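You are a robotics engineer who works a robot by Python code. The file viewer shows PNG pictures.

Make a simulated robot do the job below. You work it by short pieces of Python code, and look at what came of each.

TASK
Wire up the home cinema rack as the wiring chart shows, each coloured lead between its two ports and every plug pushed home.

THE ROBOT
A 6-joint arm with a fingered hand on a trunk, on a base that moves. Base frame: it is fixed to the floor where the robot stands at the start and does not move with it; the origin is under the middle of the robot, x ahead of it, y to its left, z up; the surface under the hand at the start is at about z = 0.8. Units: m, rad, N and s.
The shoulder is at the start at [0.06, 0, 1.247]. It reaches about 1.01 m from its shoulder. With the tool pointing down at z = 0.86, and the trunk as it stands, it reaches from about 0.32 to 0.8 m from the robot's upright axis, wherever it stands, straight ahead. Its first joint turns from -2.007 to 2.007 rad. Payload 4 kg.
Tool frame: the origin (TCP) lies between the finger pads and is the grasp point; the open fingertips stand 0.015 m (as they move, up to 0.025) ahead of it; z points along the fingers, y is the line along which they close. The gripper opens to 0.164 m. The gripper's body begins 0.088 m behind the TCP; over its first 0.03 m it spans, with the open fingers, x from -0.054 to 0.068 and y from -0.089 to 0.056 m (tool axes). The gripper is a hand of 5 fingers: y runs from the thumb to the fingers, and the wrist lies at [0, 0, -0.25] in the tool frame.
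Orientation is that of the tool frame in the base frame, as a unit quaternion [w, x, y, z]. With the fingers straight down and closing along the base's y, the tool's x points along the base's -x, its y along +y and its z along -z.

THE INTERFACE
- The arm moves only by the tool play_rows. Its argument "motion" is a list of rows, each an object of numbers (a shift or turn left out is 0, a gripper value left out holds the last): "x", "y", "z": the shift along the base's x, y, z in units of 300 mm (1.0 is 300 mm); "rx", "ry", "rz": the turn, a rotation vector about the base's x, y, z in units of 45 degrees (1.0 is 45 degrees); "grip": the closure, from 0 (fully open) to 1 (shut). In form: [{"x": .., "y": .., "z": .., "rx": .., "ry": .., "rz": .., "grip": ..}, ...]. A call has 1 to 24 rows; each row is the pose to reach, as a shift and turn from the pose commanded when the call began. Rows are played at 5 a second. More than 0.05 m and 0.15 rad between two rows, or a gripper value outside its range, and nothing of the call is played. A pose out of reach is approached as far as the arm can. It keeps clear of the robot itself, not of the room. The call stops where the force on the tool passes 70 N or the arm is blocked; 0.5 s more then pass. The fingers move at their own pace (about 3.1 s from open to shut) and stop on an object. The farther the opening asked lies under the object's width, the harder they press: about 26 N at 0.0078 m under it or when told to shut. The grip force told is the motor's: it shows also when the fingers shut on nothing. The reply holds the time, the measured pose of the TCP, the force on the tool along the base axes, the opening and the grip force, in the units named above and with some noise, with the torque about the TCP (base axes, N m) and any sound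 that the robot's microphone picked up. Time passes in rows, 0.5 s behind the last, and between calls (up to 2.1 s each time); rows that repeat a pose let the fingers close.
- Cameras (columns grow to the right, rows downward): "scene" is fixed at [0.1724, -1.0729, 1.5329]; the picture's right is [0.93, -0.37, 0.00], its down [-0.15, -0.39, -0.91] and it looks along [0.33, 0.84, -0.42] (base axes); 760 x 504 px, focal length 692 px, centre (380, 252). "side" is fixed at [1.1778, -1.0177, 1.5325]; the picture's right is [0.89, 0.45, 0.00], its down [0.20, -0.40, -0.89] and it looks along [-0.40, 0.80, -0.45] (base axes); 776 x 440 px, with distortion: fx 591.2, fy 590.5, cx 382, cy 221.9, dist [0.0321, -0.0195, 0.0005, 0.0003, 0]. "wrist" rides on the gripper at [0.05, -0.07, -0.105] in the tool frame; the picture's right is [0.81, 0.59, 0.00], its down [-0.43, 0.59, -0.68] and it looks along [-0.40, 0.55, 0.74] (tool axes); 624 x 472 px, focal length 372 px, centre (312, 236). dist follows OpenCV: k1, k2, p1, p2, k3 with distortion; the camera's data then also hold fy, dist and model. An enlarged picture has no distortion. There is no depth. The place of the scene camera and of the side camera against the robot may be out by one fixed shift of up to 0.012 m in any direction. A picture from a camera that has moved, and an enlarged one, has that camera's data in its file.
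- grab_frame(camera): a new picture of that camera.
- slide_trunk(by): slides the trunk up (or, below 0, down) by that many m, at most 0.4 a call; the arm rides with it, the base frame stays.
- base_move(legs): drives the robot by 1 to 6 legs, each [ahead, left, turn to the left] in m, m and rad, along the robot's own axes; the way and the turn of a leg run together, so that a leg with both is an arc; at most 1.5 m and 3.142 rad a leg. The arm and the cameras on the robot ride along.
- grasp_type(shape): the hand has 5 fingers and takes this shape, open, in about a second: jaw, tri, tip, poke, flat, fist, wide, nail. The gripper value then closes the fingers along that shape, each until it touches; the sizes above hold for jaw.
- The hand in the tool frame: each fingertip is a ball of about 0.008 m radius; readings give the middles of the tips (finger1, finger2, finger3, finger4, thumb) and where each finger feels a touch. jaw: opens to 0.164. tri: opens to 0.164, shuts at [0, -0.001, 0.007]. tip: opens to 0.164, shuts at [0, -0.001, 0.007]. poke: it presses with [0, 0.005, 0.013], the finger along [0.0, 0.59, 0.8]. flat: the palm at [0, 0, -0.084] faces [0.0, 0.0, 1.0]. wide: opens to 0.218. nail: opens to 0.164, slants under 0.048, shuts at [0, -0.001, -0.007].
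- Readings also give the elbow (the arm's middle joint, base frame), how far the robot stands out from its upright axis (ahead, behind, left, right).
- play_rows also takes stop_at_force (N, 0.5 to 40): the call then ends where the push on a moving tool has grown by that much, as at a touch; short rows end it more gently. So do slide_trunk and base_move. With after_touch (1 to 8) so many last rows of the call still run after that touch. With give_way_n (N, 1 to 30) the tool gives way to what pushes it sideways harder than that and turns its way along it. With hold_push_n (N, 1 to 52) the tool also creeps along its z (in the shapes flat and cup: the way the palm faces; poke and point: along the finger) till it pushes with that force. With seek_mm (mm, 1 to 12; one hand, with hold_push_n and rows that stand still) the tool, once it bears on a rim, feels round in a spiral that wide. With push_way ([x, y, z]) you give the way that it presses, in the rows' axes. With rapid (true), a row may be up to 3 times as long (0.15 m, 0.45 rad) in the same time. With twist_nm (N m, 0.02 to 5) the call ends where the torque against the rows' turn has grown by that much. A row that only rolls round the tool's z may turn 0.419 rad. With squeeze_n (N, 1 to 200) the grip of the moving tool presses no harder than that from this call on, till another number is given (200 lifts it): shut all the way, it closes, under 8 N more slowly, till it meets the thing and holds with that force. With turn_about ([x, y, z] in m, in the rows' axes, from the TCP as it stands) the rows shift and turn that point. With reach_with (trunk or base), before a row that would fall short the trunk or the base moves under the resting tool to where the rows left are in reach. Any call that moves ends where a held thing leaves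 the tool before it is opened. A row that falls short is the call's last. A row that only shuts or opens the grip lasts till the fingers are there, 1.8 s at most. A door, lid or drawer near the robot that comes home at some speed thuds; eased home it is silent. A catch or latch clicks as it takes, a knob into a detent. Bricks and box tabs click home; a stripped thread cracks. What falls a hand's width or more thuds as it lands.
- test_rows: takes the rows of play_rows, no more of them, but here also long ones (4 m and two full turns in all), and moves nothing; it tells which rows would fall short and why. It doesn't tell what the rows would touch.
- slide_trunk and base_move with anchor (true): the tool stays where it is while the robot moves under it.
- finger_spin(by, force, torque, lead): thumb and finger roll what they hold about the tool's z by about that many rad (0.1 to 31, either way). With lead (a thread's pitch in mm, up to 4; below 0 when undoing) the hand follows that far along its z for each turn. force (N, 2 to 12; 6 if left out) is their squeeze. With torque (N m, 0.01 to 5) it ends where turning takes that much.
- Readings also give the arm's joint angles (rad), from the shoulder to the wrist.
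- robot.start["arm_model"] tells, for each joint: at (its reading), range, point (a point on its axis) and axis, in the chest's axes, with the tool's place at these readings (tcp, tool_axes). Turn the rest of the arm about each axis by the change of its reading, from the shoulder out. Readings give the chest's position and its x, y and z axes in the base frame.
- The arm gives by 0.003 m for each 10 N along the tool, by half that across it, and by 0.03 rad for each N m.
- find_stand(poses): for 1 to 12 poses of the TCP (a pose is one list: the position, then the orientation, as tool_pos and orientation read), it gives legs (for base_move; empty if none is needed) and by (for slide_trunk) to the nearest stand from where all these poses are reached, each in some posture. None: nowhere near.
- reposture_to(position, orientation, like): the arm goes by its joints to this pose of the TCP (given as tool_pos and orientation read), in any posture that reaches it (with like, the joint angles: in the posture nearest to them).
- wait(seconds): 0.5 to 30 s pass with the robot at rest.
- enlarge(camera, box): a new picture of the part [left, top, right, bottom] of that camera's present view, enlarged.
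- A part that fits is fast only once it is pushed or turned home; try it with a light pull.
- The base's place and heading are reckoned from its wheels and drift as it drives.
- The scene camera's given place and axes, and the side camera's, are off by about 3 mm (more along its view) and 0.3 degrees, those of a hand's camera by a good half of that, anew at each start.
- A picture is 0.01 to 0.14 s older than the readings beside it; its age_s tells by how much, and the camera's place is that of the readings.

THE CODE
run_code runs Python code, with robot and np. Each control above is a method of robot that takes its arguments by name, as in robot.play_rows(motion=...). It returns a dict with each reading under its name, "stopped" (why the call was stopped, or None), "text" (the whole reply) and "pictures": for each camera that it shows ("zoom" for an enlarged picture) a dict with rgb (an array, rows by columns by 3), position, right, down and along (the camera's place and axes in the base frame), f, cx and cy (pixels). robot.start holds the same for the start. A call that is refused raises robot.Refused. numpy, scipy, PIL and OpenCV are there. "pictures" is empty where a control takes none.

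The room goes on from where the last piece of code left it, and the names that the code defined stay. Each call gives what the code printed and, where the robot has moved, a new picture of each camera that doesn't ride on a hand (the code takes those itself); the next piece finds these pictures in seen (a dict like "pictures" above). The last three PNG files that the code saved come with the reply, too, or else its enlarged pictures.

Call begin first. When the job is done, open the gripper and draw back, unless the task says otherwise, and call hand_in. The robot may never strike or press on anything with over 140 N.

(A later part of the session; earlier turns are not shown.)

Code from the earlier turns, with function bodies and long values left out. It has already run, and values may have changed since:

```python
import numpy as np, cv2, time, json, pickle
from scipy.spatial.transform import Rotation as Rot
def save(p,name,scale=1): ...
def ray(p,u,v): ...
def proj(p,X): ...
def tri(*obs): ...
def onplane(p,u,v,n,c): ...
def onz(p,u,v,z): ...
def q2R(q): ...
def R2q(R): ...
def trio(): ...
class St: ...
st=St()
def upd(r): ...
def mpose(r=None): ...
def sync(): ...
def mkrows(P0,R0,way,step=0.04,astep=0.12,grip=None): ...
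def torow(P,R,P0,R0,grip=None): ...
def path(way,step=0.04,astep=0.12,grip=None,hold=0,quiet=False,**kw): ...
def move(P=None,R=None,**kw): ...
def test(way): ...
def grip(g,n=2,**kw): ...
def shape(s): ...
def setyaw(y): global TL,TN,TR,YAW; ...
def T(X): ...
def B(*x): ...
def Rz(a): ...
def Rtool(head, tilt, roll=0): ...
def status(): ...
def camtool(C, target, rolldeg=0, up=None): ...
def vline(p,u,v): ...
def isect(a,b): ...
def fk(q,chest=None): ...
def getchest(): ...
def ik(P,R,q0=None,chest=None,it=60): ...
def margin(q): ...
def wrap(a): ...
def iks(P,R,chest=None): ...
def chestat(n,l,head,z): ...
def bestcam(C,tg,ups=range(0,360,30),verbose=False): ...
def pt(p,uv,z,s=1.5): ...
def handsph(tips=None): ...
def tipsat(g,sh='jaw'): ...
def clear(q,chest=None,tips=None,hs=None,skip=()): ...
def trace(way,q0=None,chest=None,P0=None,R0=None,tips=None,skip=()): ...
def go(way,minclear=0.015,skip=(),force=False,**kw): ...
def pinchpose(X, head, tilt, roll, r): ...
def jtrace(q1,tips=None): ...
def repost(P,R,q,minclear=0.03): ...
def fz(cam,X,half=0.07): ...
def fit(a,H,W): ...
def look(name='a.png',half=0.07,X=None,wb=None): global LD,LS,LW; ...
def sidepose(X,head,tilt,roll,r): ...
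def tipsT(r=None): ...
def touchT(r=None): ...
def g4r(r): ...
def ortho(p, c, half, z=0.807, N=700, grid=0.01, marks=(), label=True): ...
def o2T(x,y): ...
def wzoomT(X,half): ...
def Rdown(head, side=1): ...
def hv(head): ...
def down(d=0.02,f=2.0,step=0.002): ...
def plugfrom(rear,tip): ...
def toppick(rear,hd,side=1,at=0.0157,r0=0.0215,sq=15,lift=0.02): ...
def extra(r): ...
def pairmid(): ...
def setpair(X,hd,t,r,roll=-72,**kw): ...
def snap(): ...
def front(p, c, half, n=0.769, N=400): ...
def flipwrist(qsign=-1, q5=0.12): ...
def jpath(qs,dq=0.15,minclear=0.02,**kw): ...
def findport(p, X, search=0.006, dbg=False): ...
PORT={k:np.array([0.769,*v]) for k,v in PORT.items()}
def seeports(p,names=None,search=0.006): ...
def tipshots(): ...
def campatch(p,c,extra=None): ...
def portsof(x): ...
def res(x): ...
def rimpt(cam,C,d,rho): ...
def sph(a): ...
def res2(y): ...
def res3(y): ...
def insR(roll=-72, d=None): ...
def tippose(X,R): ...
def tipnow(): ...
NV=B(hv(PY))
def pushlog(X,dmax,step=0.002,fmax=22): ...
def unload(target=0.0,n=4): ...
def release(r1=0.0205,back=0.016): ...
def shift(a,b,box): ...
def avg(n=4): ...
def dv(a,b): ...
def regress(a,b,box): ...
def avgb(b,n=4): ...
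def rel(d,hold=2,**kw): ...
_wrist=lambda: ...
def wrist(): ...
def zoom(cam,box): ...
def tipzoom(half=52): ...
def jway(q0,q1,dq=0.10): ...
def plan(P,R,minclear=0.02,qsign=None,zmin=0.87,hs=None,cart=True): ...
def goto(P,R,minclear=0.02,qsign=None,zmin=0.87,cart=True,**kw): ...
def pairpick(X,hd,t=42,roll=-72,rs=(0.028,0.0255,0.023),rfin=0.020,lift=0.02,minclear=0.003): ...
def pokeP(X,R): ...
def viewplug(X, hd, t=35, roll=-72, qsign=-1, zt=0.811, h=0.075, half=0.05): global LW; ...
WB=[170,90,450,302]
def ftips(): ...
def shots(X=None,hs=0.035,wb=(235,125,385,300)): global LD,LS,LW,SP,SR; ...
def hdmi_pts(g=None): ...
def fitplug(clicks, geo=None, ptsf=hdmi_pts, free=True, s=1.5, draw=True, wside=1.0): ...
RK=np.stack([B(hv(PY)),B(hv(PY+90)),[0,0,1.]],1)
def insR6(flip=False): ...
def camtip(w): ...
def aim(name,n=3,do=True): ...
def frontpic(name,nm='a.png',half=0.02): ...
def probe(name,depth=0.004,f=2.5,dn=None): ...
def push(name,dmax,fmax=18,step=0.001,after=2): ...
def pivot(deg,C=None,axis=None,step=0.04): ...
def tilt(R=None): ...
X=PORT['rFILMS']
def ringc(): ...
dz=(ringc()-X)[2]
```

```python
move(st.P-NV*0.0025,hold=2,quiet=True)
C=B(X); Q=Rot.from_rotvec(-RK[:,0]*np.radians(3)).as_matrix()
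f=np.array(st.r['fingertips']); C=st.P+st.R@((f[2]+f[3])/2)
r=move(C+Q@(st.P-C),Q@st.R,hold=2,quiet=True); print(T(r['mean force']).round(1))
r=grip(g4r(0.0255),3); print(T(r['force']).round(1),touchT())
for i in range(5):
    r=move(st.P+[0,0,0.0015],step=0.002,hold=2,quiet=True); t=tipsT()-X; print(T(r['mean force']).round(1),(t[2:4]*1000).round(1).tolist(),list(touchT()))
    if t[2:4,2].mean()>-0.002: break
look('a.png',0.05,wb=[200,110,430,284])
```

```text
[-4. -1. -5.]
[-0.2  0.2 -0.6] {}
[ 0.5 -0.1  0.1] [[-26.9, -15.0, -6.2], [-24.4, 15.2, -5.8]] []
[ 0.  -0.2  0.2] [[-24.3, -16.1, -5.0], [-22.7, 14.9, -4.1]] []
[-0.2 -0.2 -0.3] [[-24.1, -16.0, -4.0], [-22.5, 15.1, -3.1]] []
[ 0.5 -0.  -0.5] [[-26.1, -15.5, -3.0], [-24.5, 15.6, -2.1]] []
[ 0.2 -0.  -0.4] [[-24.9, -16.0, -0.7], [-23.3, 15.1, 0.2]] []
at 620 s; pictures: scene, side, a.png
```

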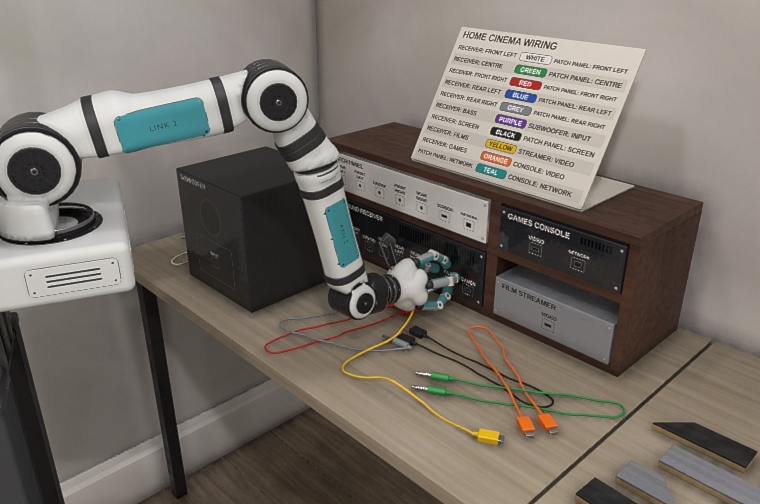

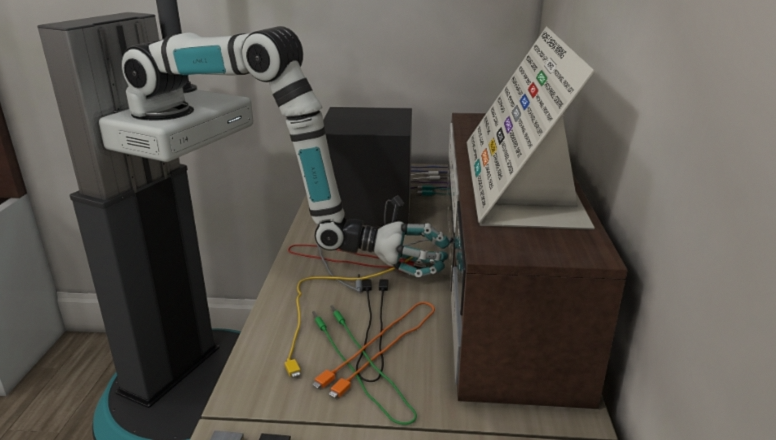

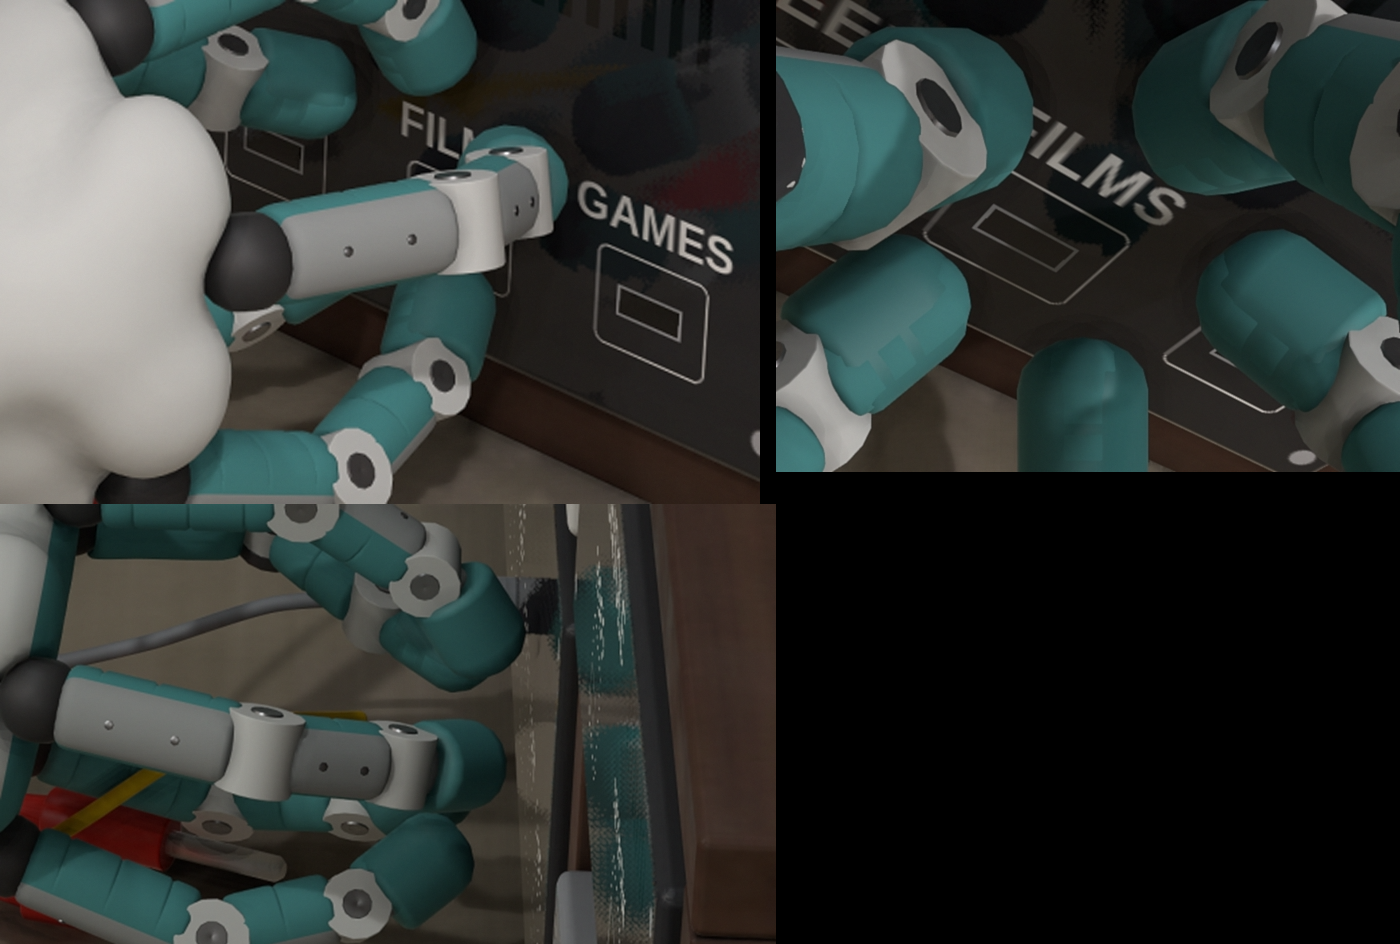

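```python
go([(st.P+B(-0.015,0,0.035),st.R)],step=0.008,minclear=0.001)
goto(B(0.63,-0.2,0.93),Rtool(0,40,-72),qsign=-1,minclear=0.01); grip(0.3,2)
look('a.png',0.09,X=B(0.68,-0.2,0.81))
```

```text
at 625 s; pictures: scene, side, a.png
```

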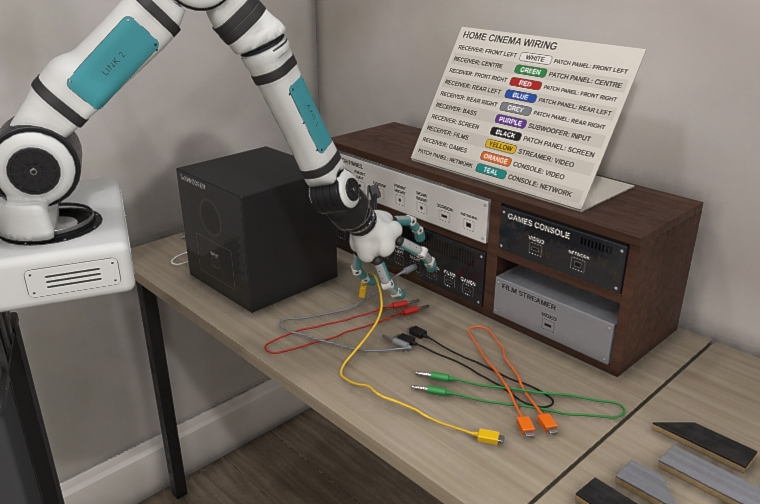

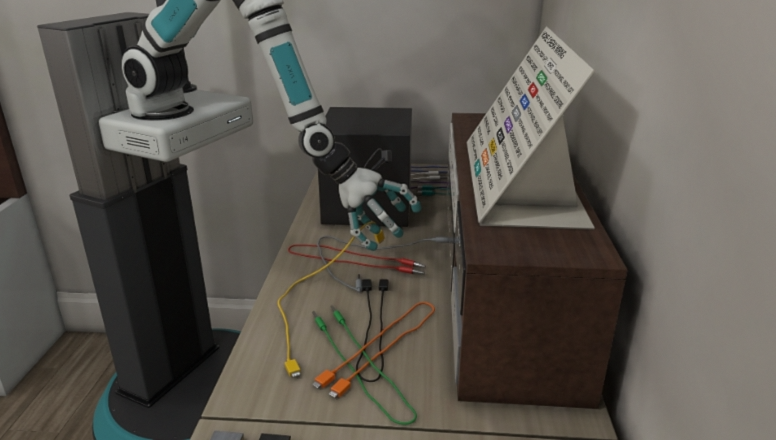

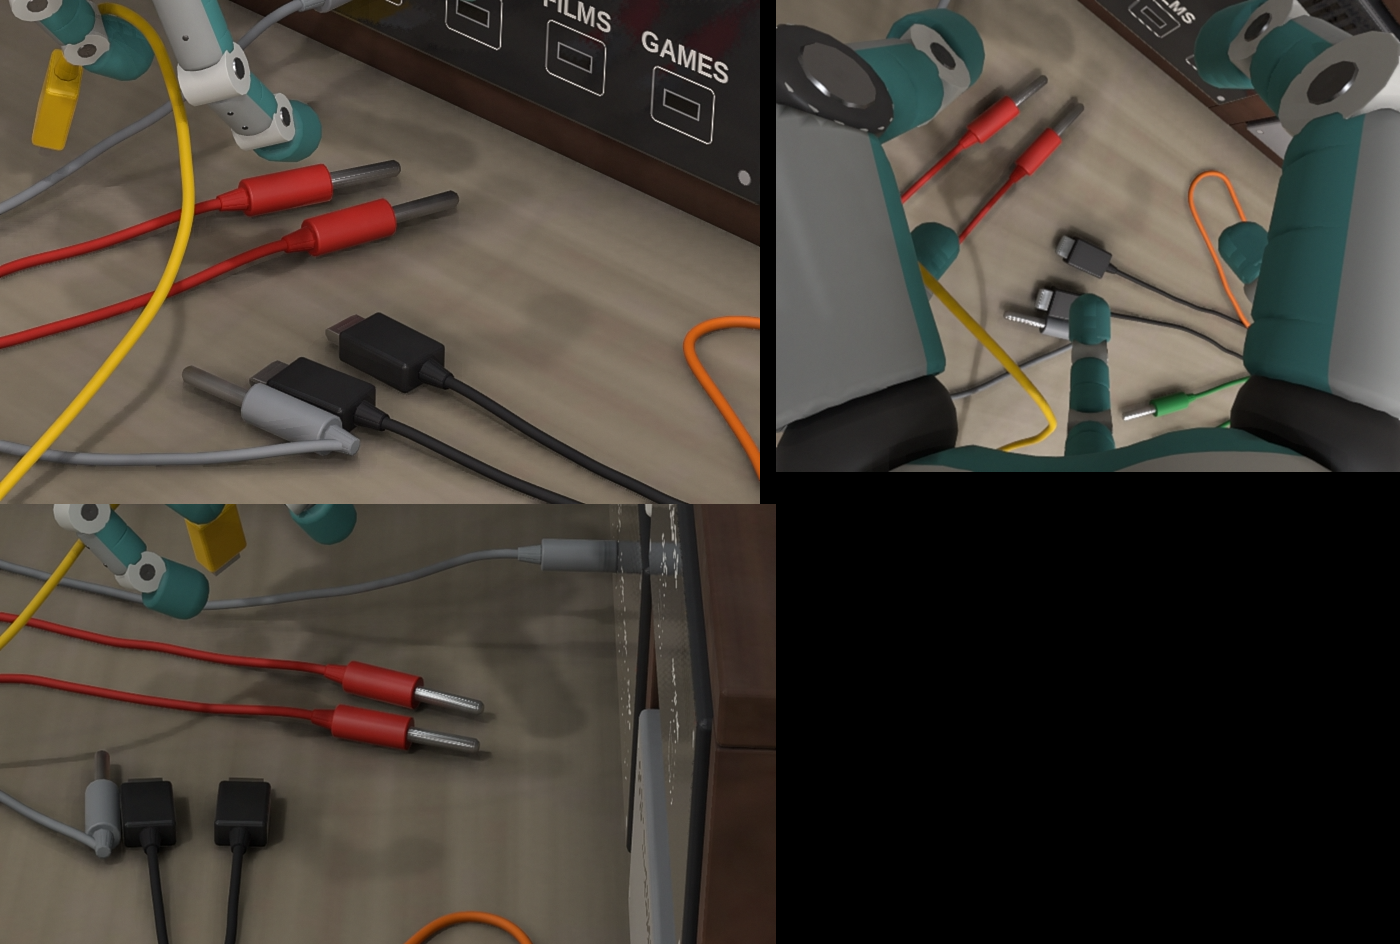

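```python
Xp,e=tri((LS,48,148),(LD,228,566-504)); print(T(Xp),e); off=st.R.T@(Xp-st.P); print(T(Xp-st.P))
R=Rtool(-35,40,-72); tgt=B(0.682,-0.235,0.823); P=tgt-R@off
w=[(st.P+[0,0,P[2]-st.P[2]],st.R),(P,R)]; print(trace(w))
go(w,step=0.008,astep=0.04,hold=4,minclear=0.008)
look('a.png',0.09,X=B(0.68,-0.25,0.83))
```

```text
[ 0.6001 -0.1106  0.8317] [0.0003, 0.0003]
[-0.0299  0.0894 -0.0983]
{'q': array([ 0.04,  0.8 ,  0.  ,  1.83,  0.6 , -0.22,  1.44]), 'margin': 0.52, 'maxstep': 0.18, 'err': 0.0, 'clear': {'rack': (0.051, 'tip')}}
at 632 s; pictures: scene, side, a.png
```

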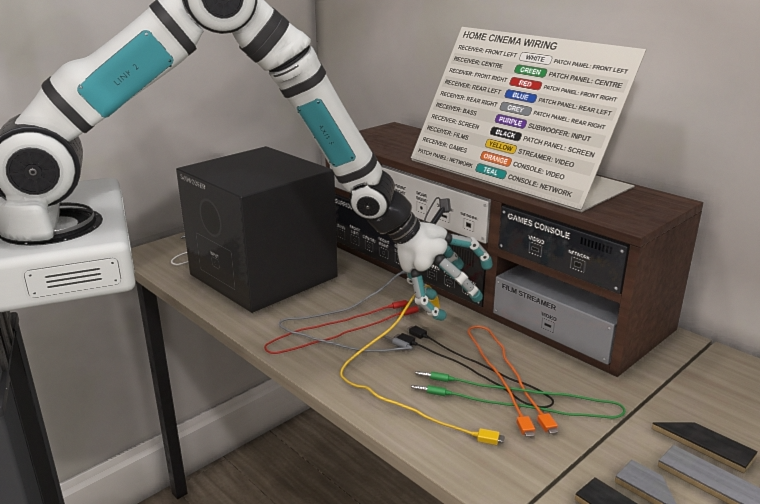

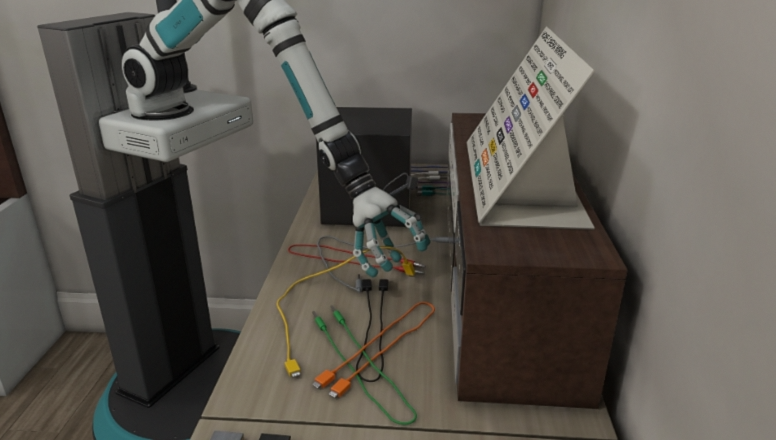

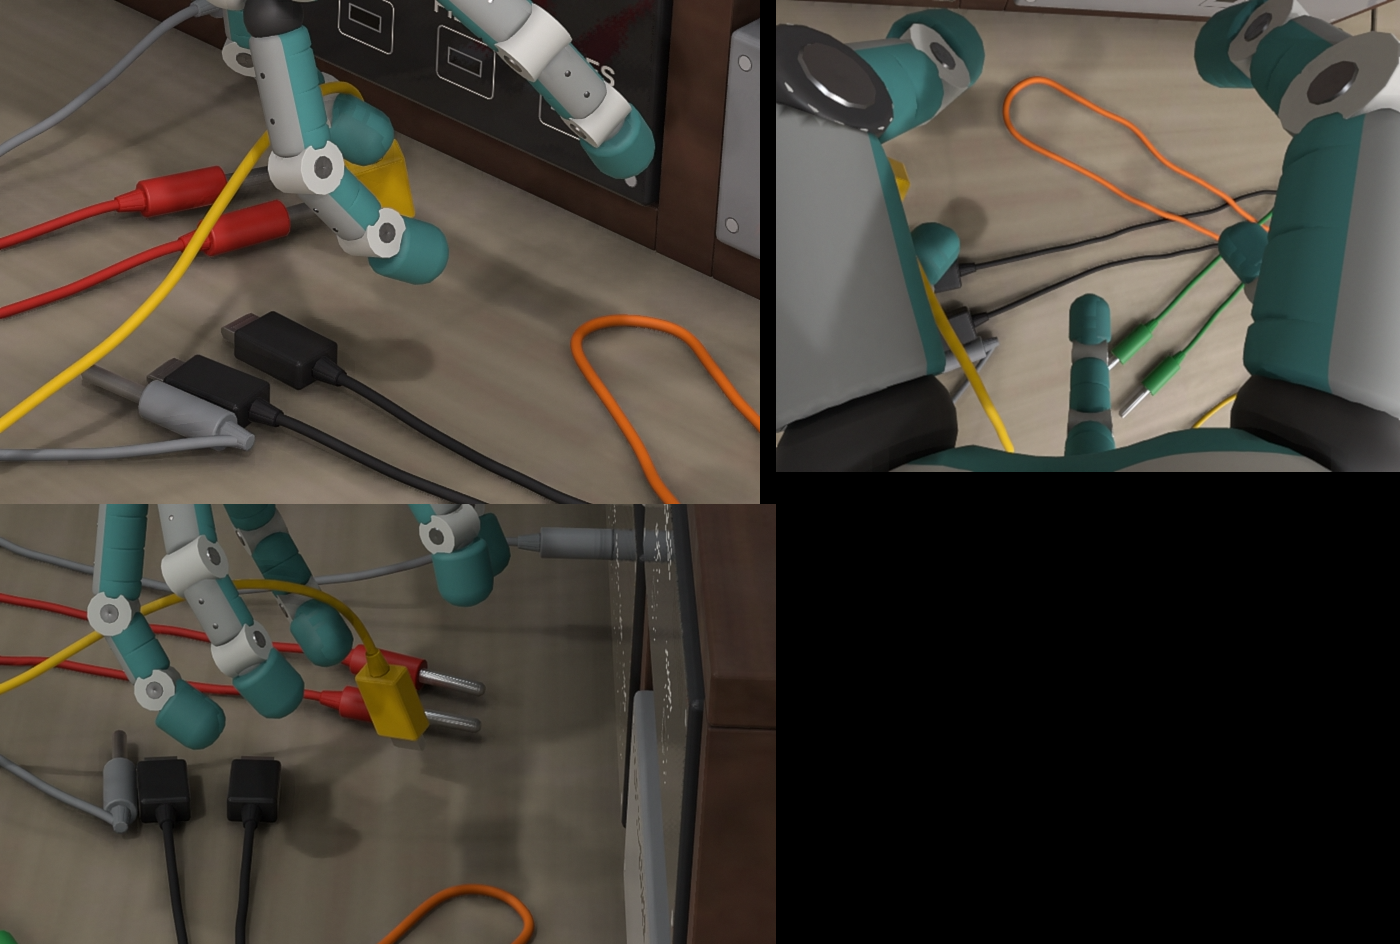

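```python
print(tipsT())
P0=st.P.copy()
go([(P0+B(0.004,0,-0.014),st.R),(P0+B(0.006,-0.02,-0.03),st.R),(P0+B(0.008,-0.035,-0.055),st.R)],step=0.005,hold=3,minclear=0.008); print(tipsT())
look('a.png',0.09,X=B(0.68,-0.27,0.83))
```

```text
[[ 0.6999 -0.3562  0.9588]
 [ 0.6355 -0.3875  0.9285]
 [ 0.6037 -0.3366  0.8828]
 [ 0.6478 -0.2732  0.8822]
 [ 0.7073 -0.2856  0.9289]]
[[ 0.7074 -0.3911  0.9041]
 [ 0.643  -0.4223  0.8738]
 [ 0.6112 -0.3715  0.8281]
 [ 0.6553 -0.3081  0.8275]
 [ 0.7148 -0.3204  0.8742]]
at 636 s; pictures: scene, side, a.png
```

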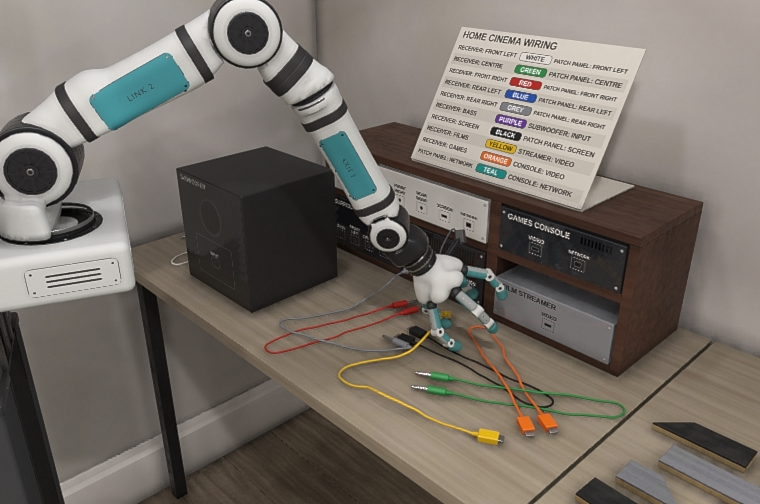

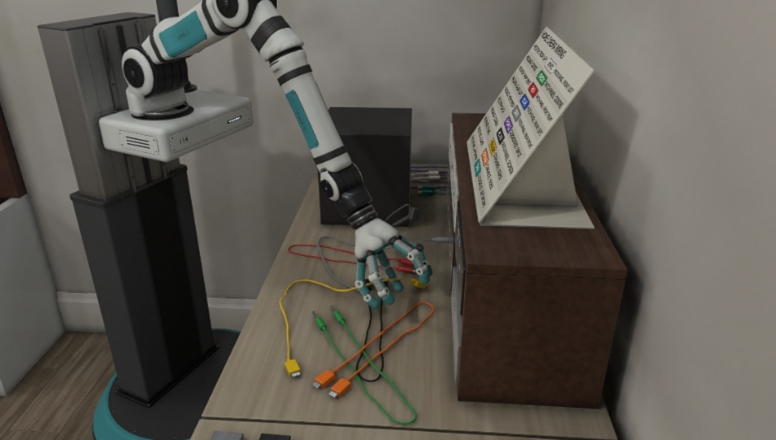

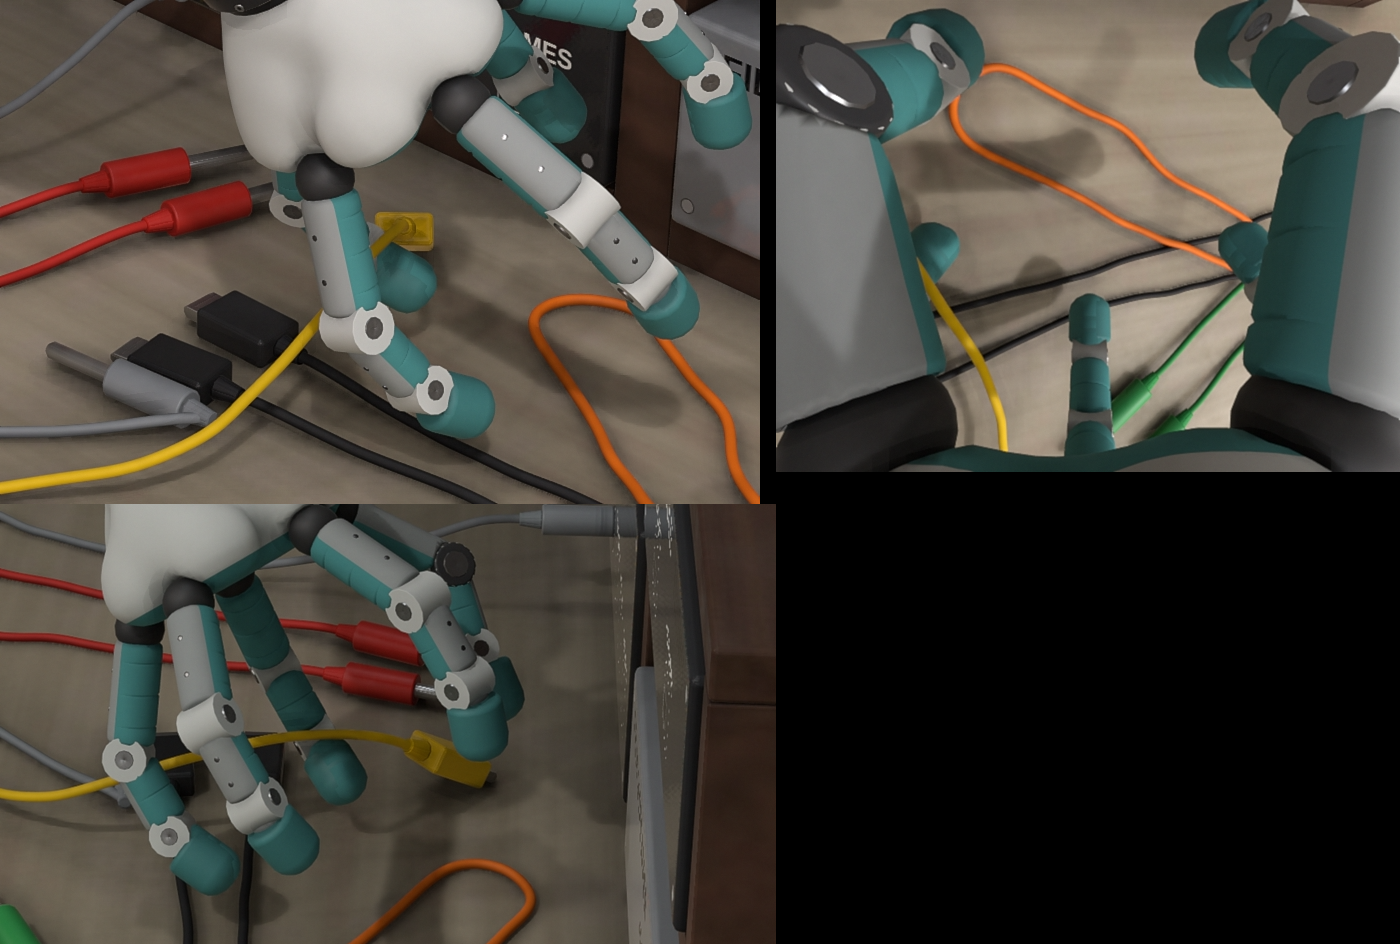

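```python
C=B(tipsT()[3]); R=Rtool(-35,20,-72); Q=R@st.R.T; P=C+Q@(st.P-C)+B(-0.008,0,-0.008)
w=[(P,R),(P+B(-0.012,0.022,0.012),R),(P+B(-0.02,0.035,0.06),R)]; print(trace(w))
go(w,step=0.005,astep=0.04,hold=3,minclear=0.004)
look('a.png',0.09,X=B(0.68,-0.27,0.83))
```

```text
{'q': array([ 0.08,  0.87,  0.  ,  1.59,  2.98, -0.34, -0.97]), 'margin': -0.16, 'maxstep': 1.18, 'err': 0.0, 'clear': {'table': (0.01, 'tip'), 'rack': (0.017, 'cam')}}
Traceback (most recent call last):
  File "code107", line 3, in <module>
    go(w,step=0.005,astep=0.04,hold=3,minclear=0.004)
    ~~^^^^^^^^^^^^^^^^^^^^^^^^^^^^^^^^^^^^^^^^^^^^^^^
Exception: bad path {'q': array([ 0.08,  0.87,  0.  ,  1.59,  2.98, -0.34, -0.97]), 'margin': -0.16, 'maxstep': 1.18, 'err': 0.0, 'clear': {'table': (0.01, 'tip'), 'rack': (0.017, 'cam')}}
at 636 s; pictures: none, as the robot has not moved
```

```python
P=st.P.copy(); R=st.R
w=[(P+B(-0.004,0.018,-0.005),R),(P+B(-0.008,0.036,-0.003),R),(P+B(-0.03,0.06,0.03),R)]; print(trace(w))
go(w,step=0.004,astep=0.04,hold=3,minclear=0.004)
look('a.png',0.09,X=B(0.68,-0.27,0.83))
```

```text
{'q': array([ 0.01,  0.82,  0.  ,  1.91,  0.48, -0.31,  1.59]), 'margin': 0.65, 'maxstep': 0.05, 'err': 0.0, 'clear': {'table': (0.013, 'tip'), 'rack': (0.047, 'tip')}}
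at 642 s; pictures: scene, side, a.png
```

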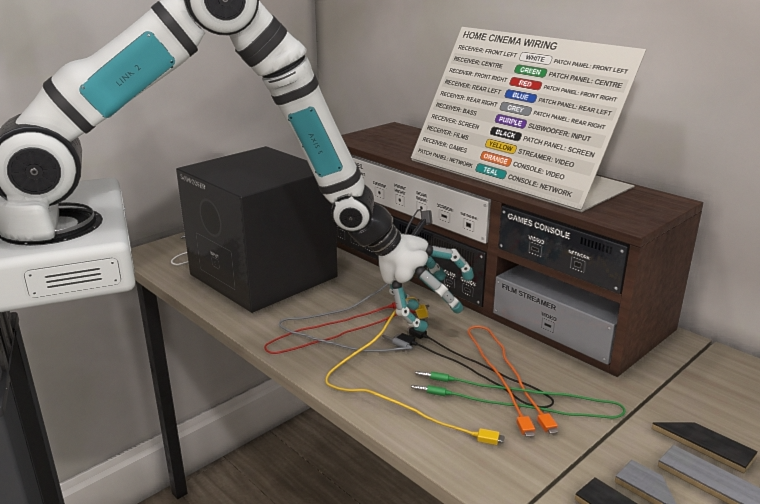

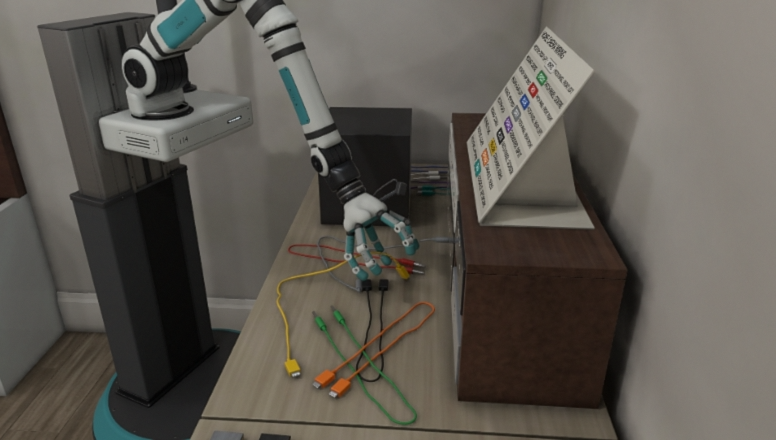

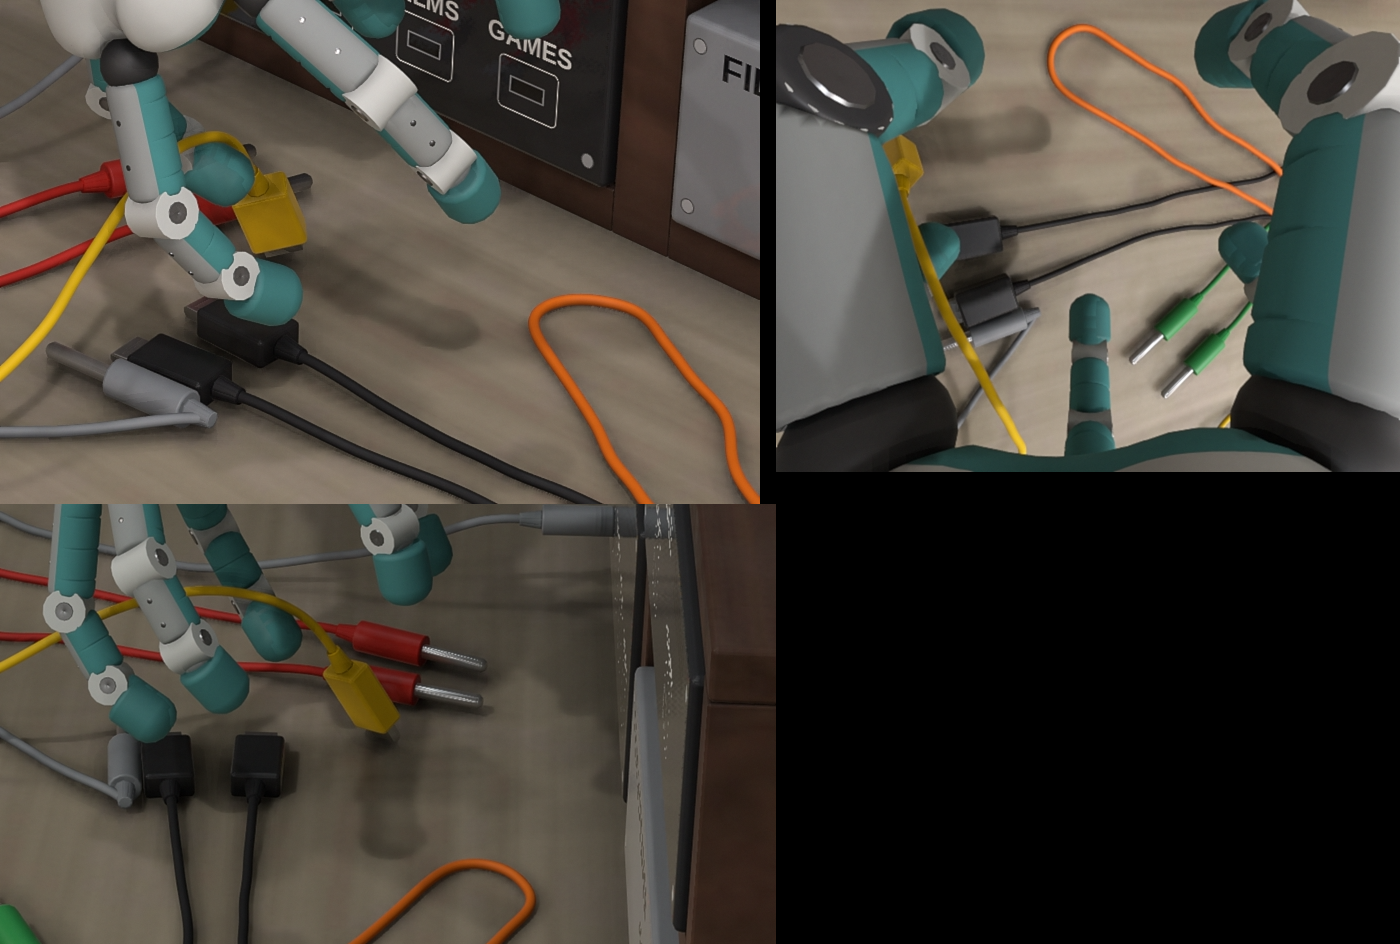

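```python
f4=np.array(st.r['fingertips'][3])
def at4(X,hd,t): R=Rtool(hd,t,-72); return B(X)-R@f4,R
w=[at4((0.645,-0.275,0.850),-35,40),at4((0.65,-0.295,0.832),-35,40),at4((0.652,-0.295,0.828),-75,32),at4((0.652,-0.29,0.828),-90,12)]
print(trace(w))
go(w,step=0.005,astep=0.05,hold=3,minclear=0.004)
look('a.png',0.09,X=B(0.68,-0.27,0.83))
```

```text
{'q': array([ 0.06,  1.05,  0.  ,  1.39,  2.82, -0.64,  0.12]), 'margin': 0.04, 'maxstep': 0.19, 'err': 0.0, 'clear': {'table': (0.02, 'tip'), 'rack': (0.048, 'tip')}}
at 650 s; pictures: scene, side, a.png
```

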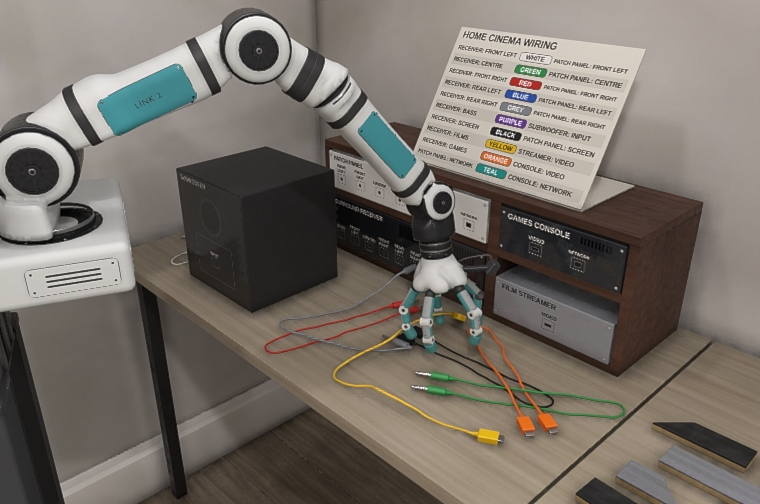

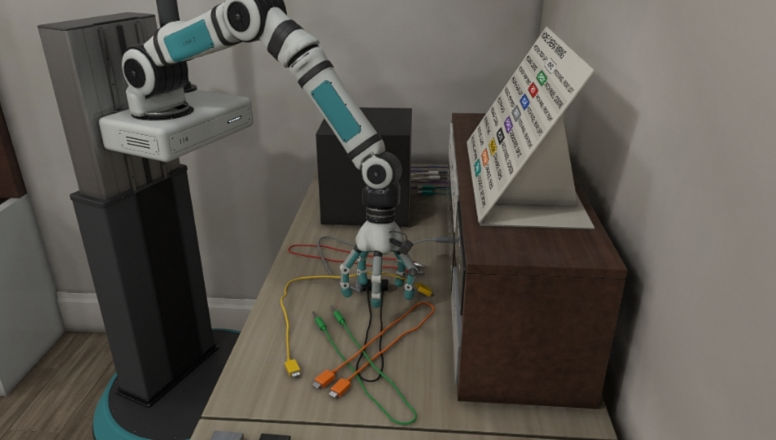

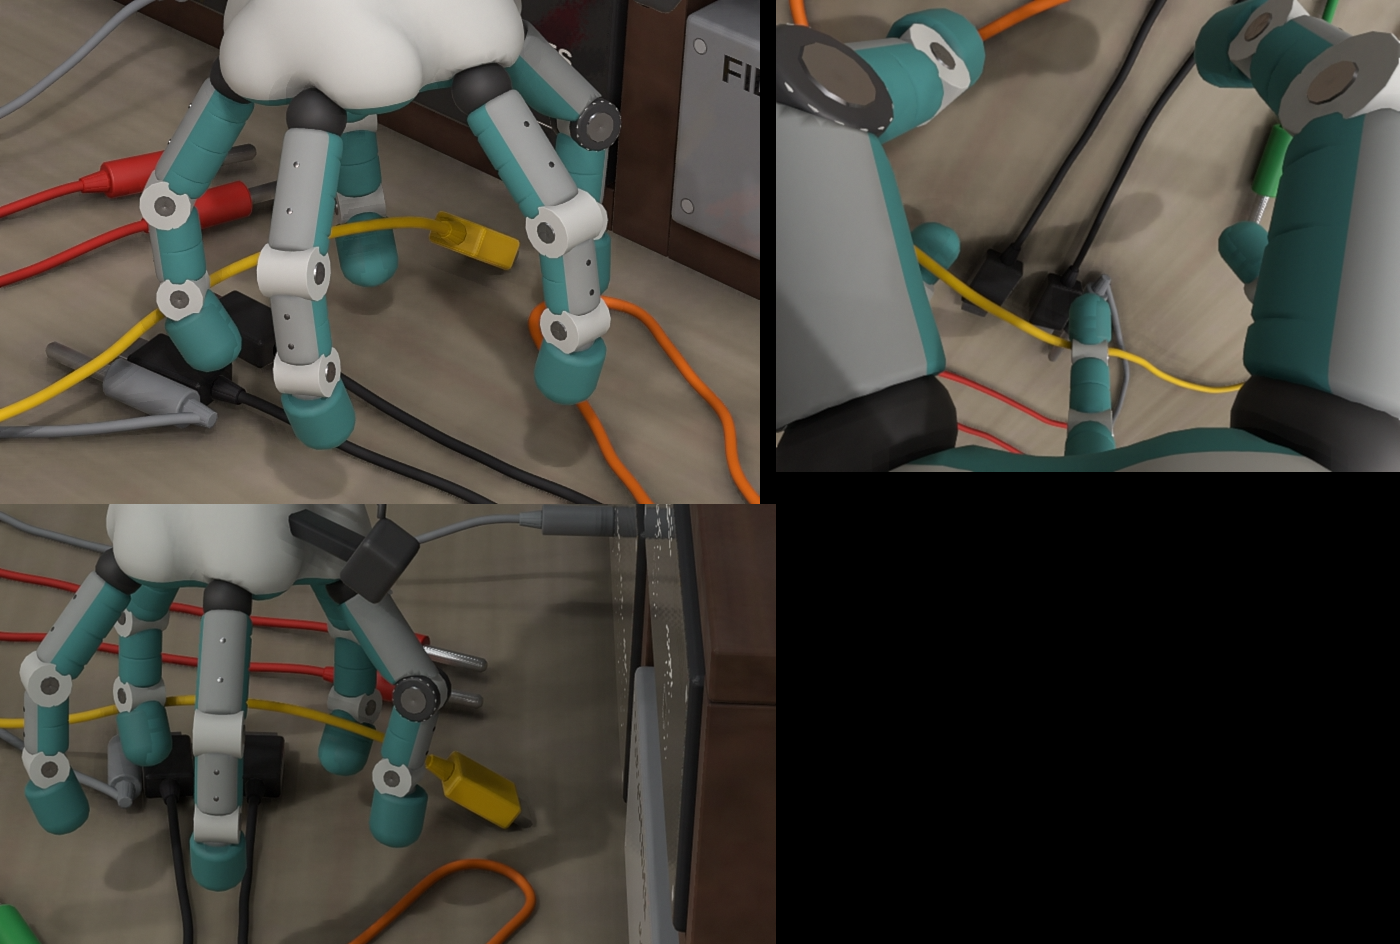

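```python
move(st.P+B(-0.012,0,0.004),quiet=True); grip(0.0,3); 
r=move(st.P+B(0,0.025,0),step=0.012,hold=2)
look('a.png',0.09,X=B(0.68,-0.27,0.83))
```

```text
at 654 s; pictures: scene, side, a.png
```

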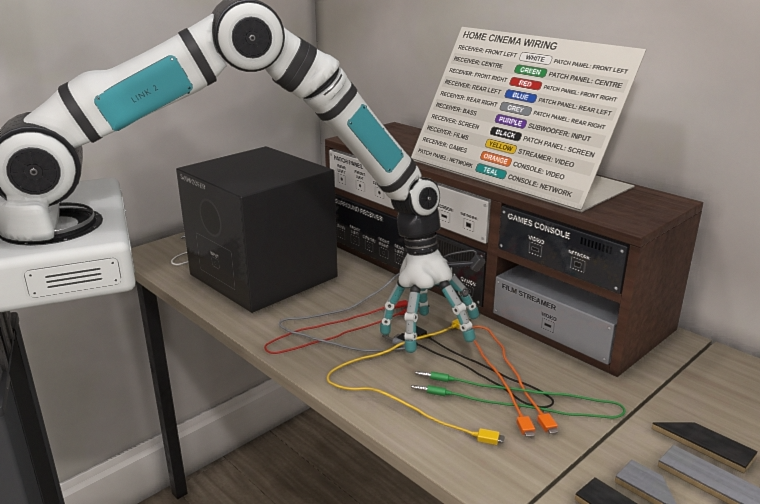

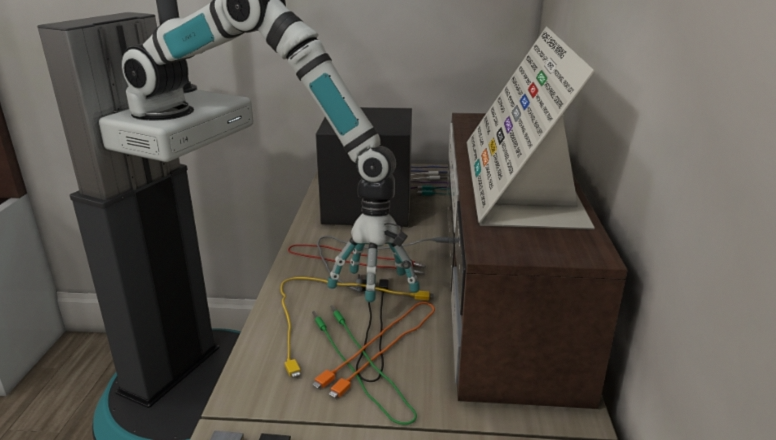

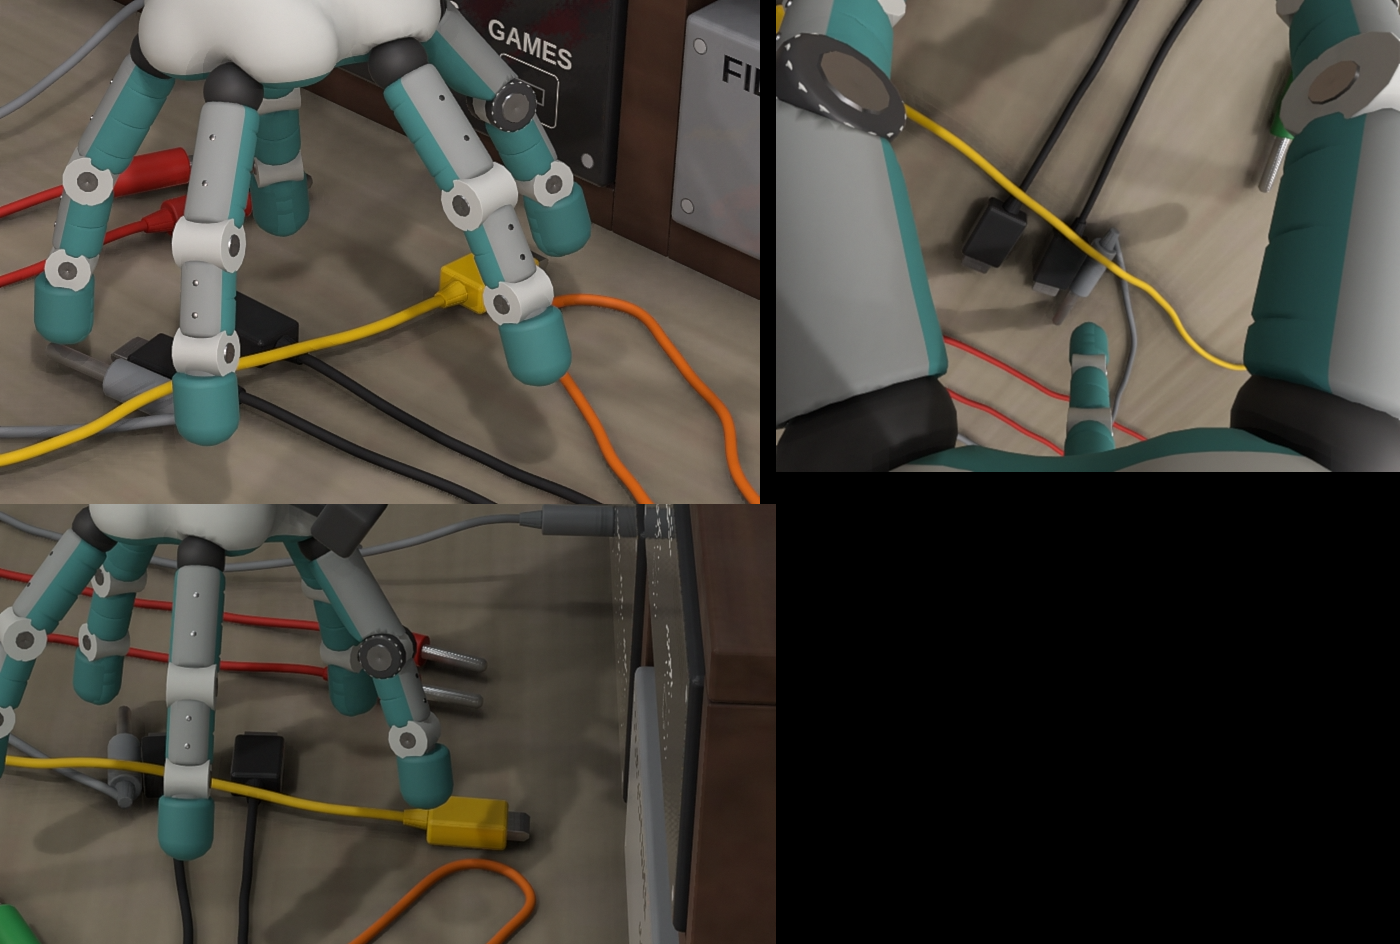

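```python
go([(st.P+B(-0.02,0,0.06),st.R)],step=0.015)
grip(0.3,2)
viewplug((0.695,-0.29),-5,t=42,h=0.06,half=0.05); status()
```

```text
T [ 0.6799 -0.2888  0.8926] q [-0.107, 0.933, -0.009, 0.343] F [0.3, 0.0, 0.3] open 0.1143 gf 0.0 J [0.12, 0.897, 0.0, 1.766, -0.923, -0.347, 2.461] base [0.0003, -0.0001, 0.005] trunk [-0.758, 0.232]
at 664 s; pictures: scene, side, a.png
```

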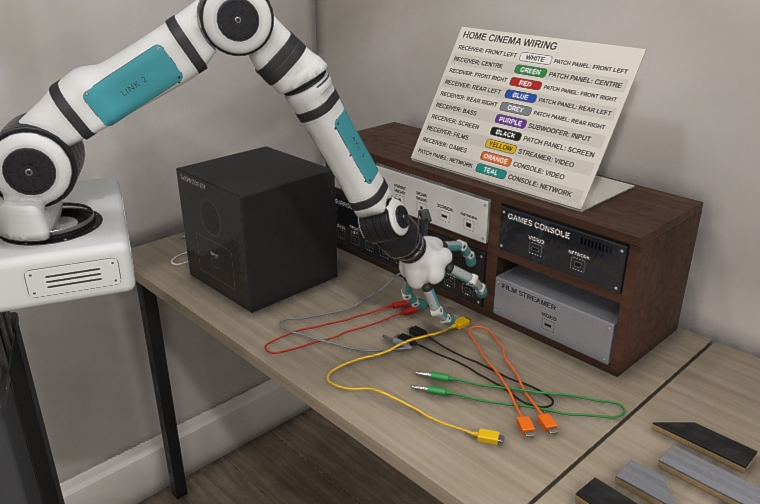

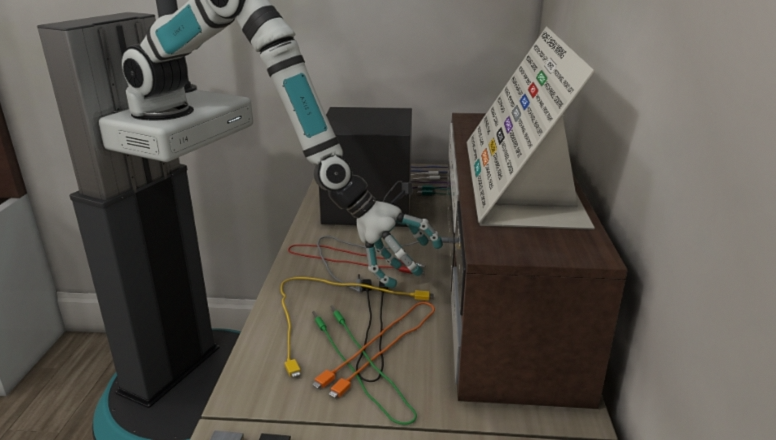

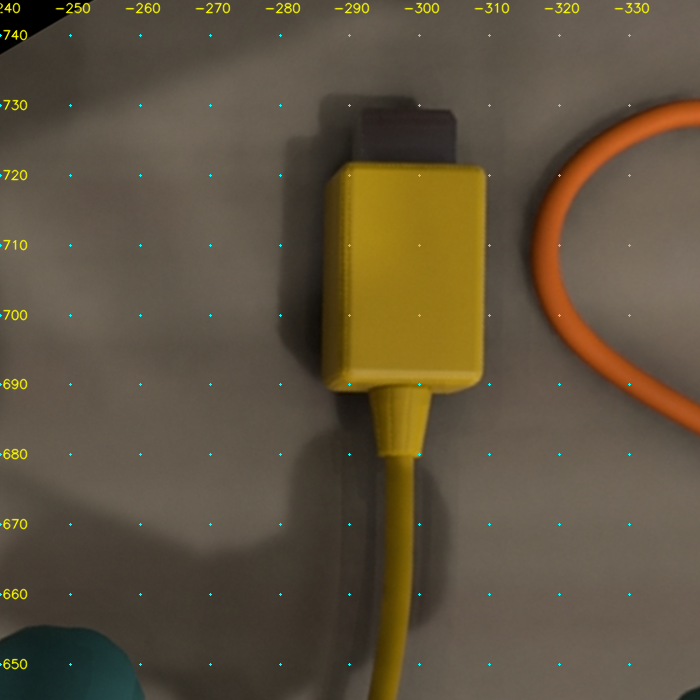

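```python
rear=np.array([0.6912,-0.2992,0.811]); hd=-0.6
grip(g4r(0.0335),3,squeeze_n=200)
pairpick(rear+hv(hd)*0.0025,hd,t=42,rs=(0.0335,0.0312),rfin=0.027,lift=0.02)
def airclose(rs=(0.025,0.023,0.021,0.019,0.0175,0.0155),pics=(0,2,3,5)):
    ims=[]
    for i,r_ in enumerate(rs):
        r=grip(g4r(r_),3); print(r_,r['opening'],r['grip_force'],list(touchT()))
        if i in pics: ims.append(zoom('wrist',WB)['rgb'])
        if not touchT(): break
    while len(ims)<4: ims.append(zoom('wrist',WB)['rgb'])
    save(cv2.resize(np.vstack([np.hstack(ims[:2]),np.hstack(ims[2:4])]),None,fx=0.7,fy=0.7,interpolation=cv2.INTER_AREA),'b.png'); print(ftips())
move(st.P+B(-0.01,0.02,0),step=0.01)
airclose()
```

```text
down [0.8094 0.8084] {3: [0.6909, -0.3183, 0.8]}
0.027 0.0371 0.0 [0.8085 0.8082] {3: [0.6946, -0.3136, 0.8048], 4: [0.6954, -0.287, 0.806]}
lift {3: [0.6985, -0.31, 0.8332], 4: [0.6978, -0.2896, 0.8326]}
0.025 0.033 0.1 [3, 4]
0.023 0.0287 0.1 [3, 4]
0.021 0.0256 0.0 [3, 4]
0.019 0.0245 8.6 [3, 4]
0.0175 0.0242 16.7 [2, 3, 4]
0.0155 0.0231 17.9 [1, 2, 3, 4, 5]
[[-1.1, 0.8, -4.6], [7.1, 9.3, 1.8], [-1.6, 17.4, 3.7], [-12.5, -12.9, 3.1], [-0.5, -11.3, 2.0]]
at 683 s; pictures: scene, side, b.png
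```

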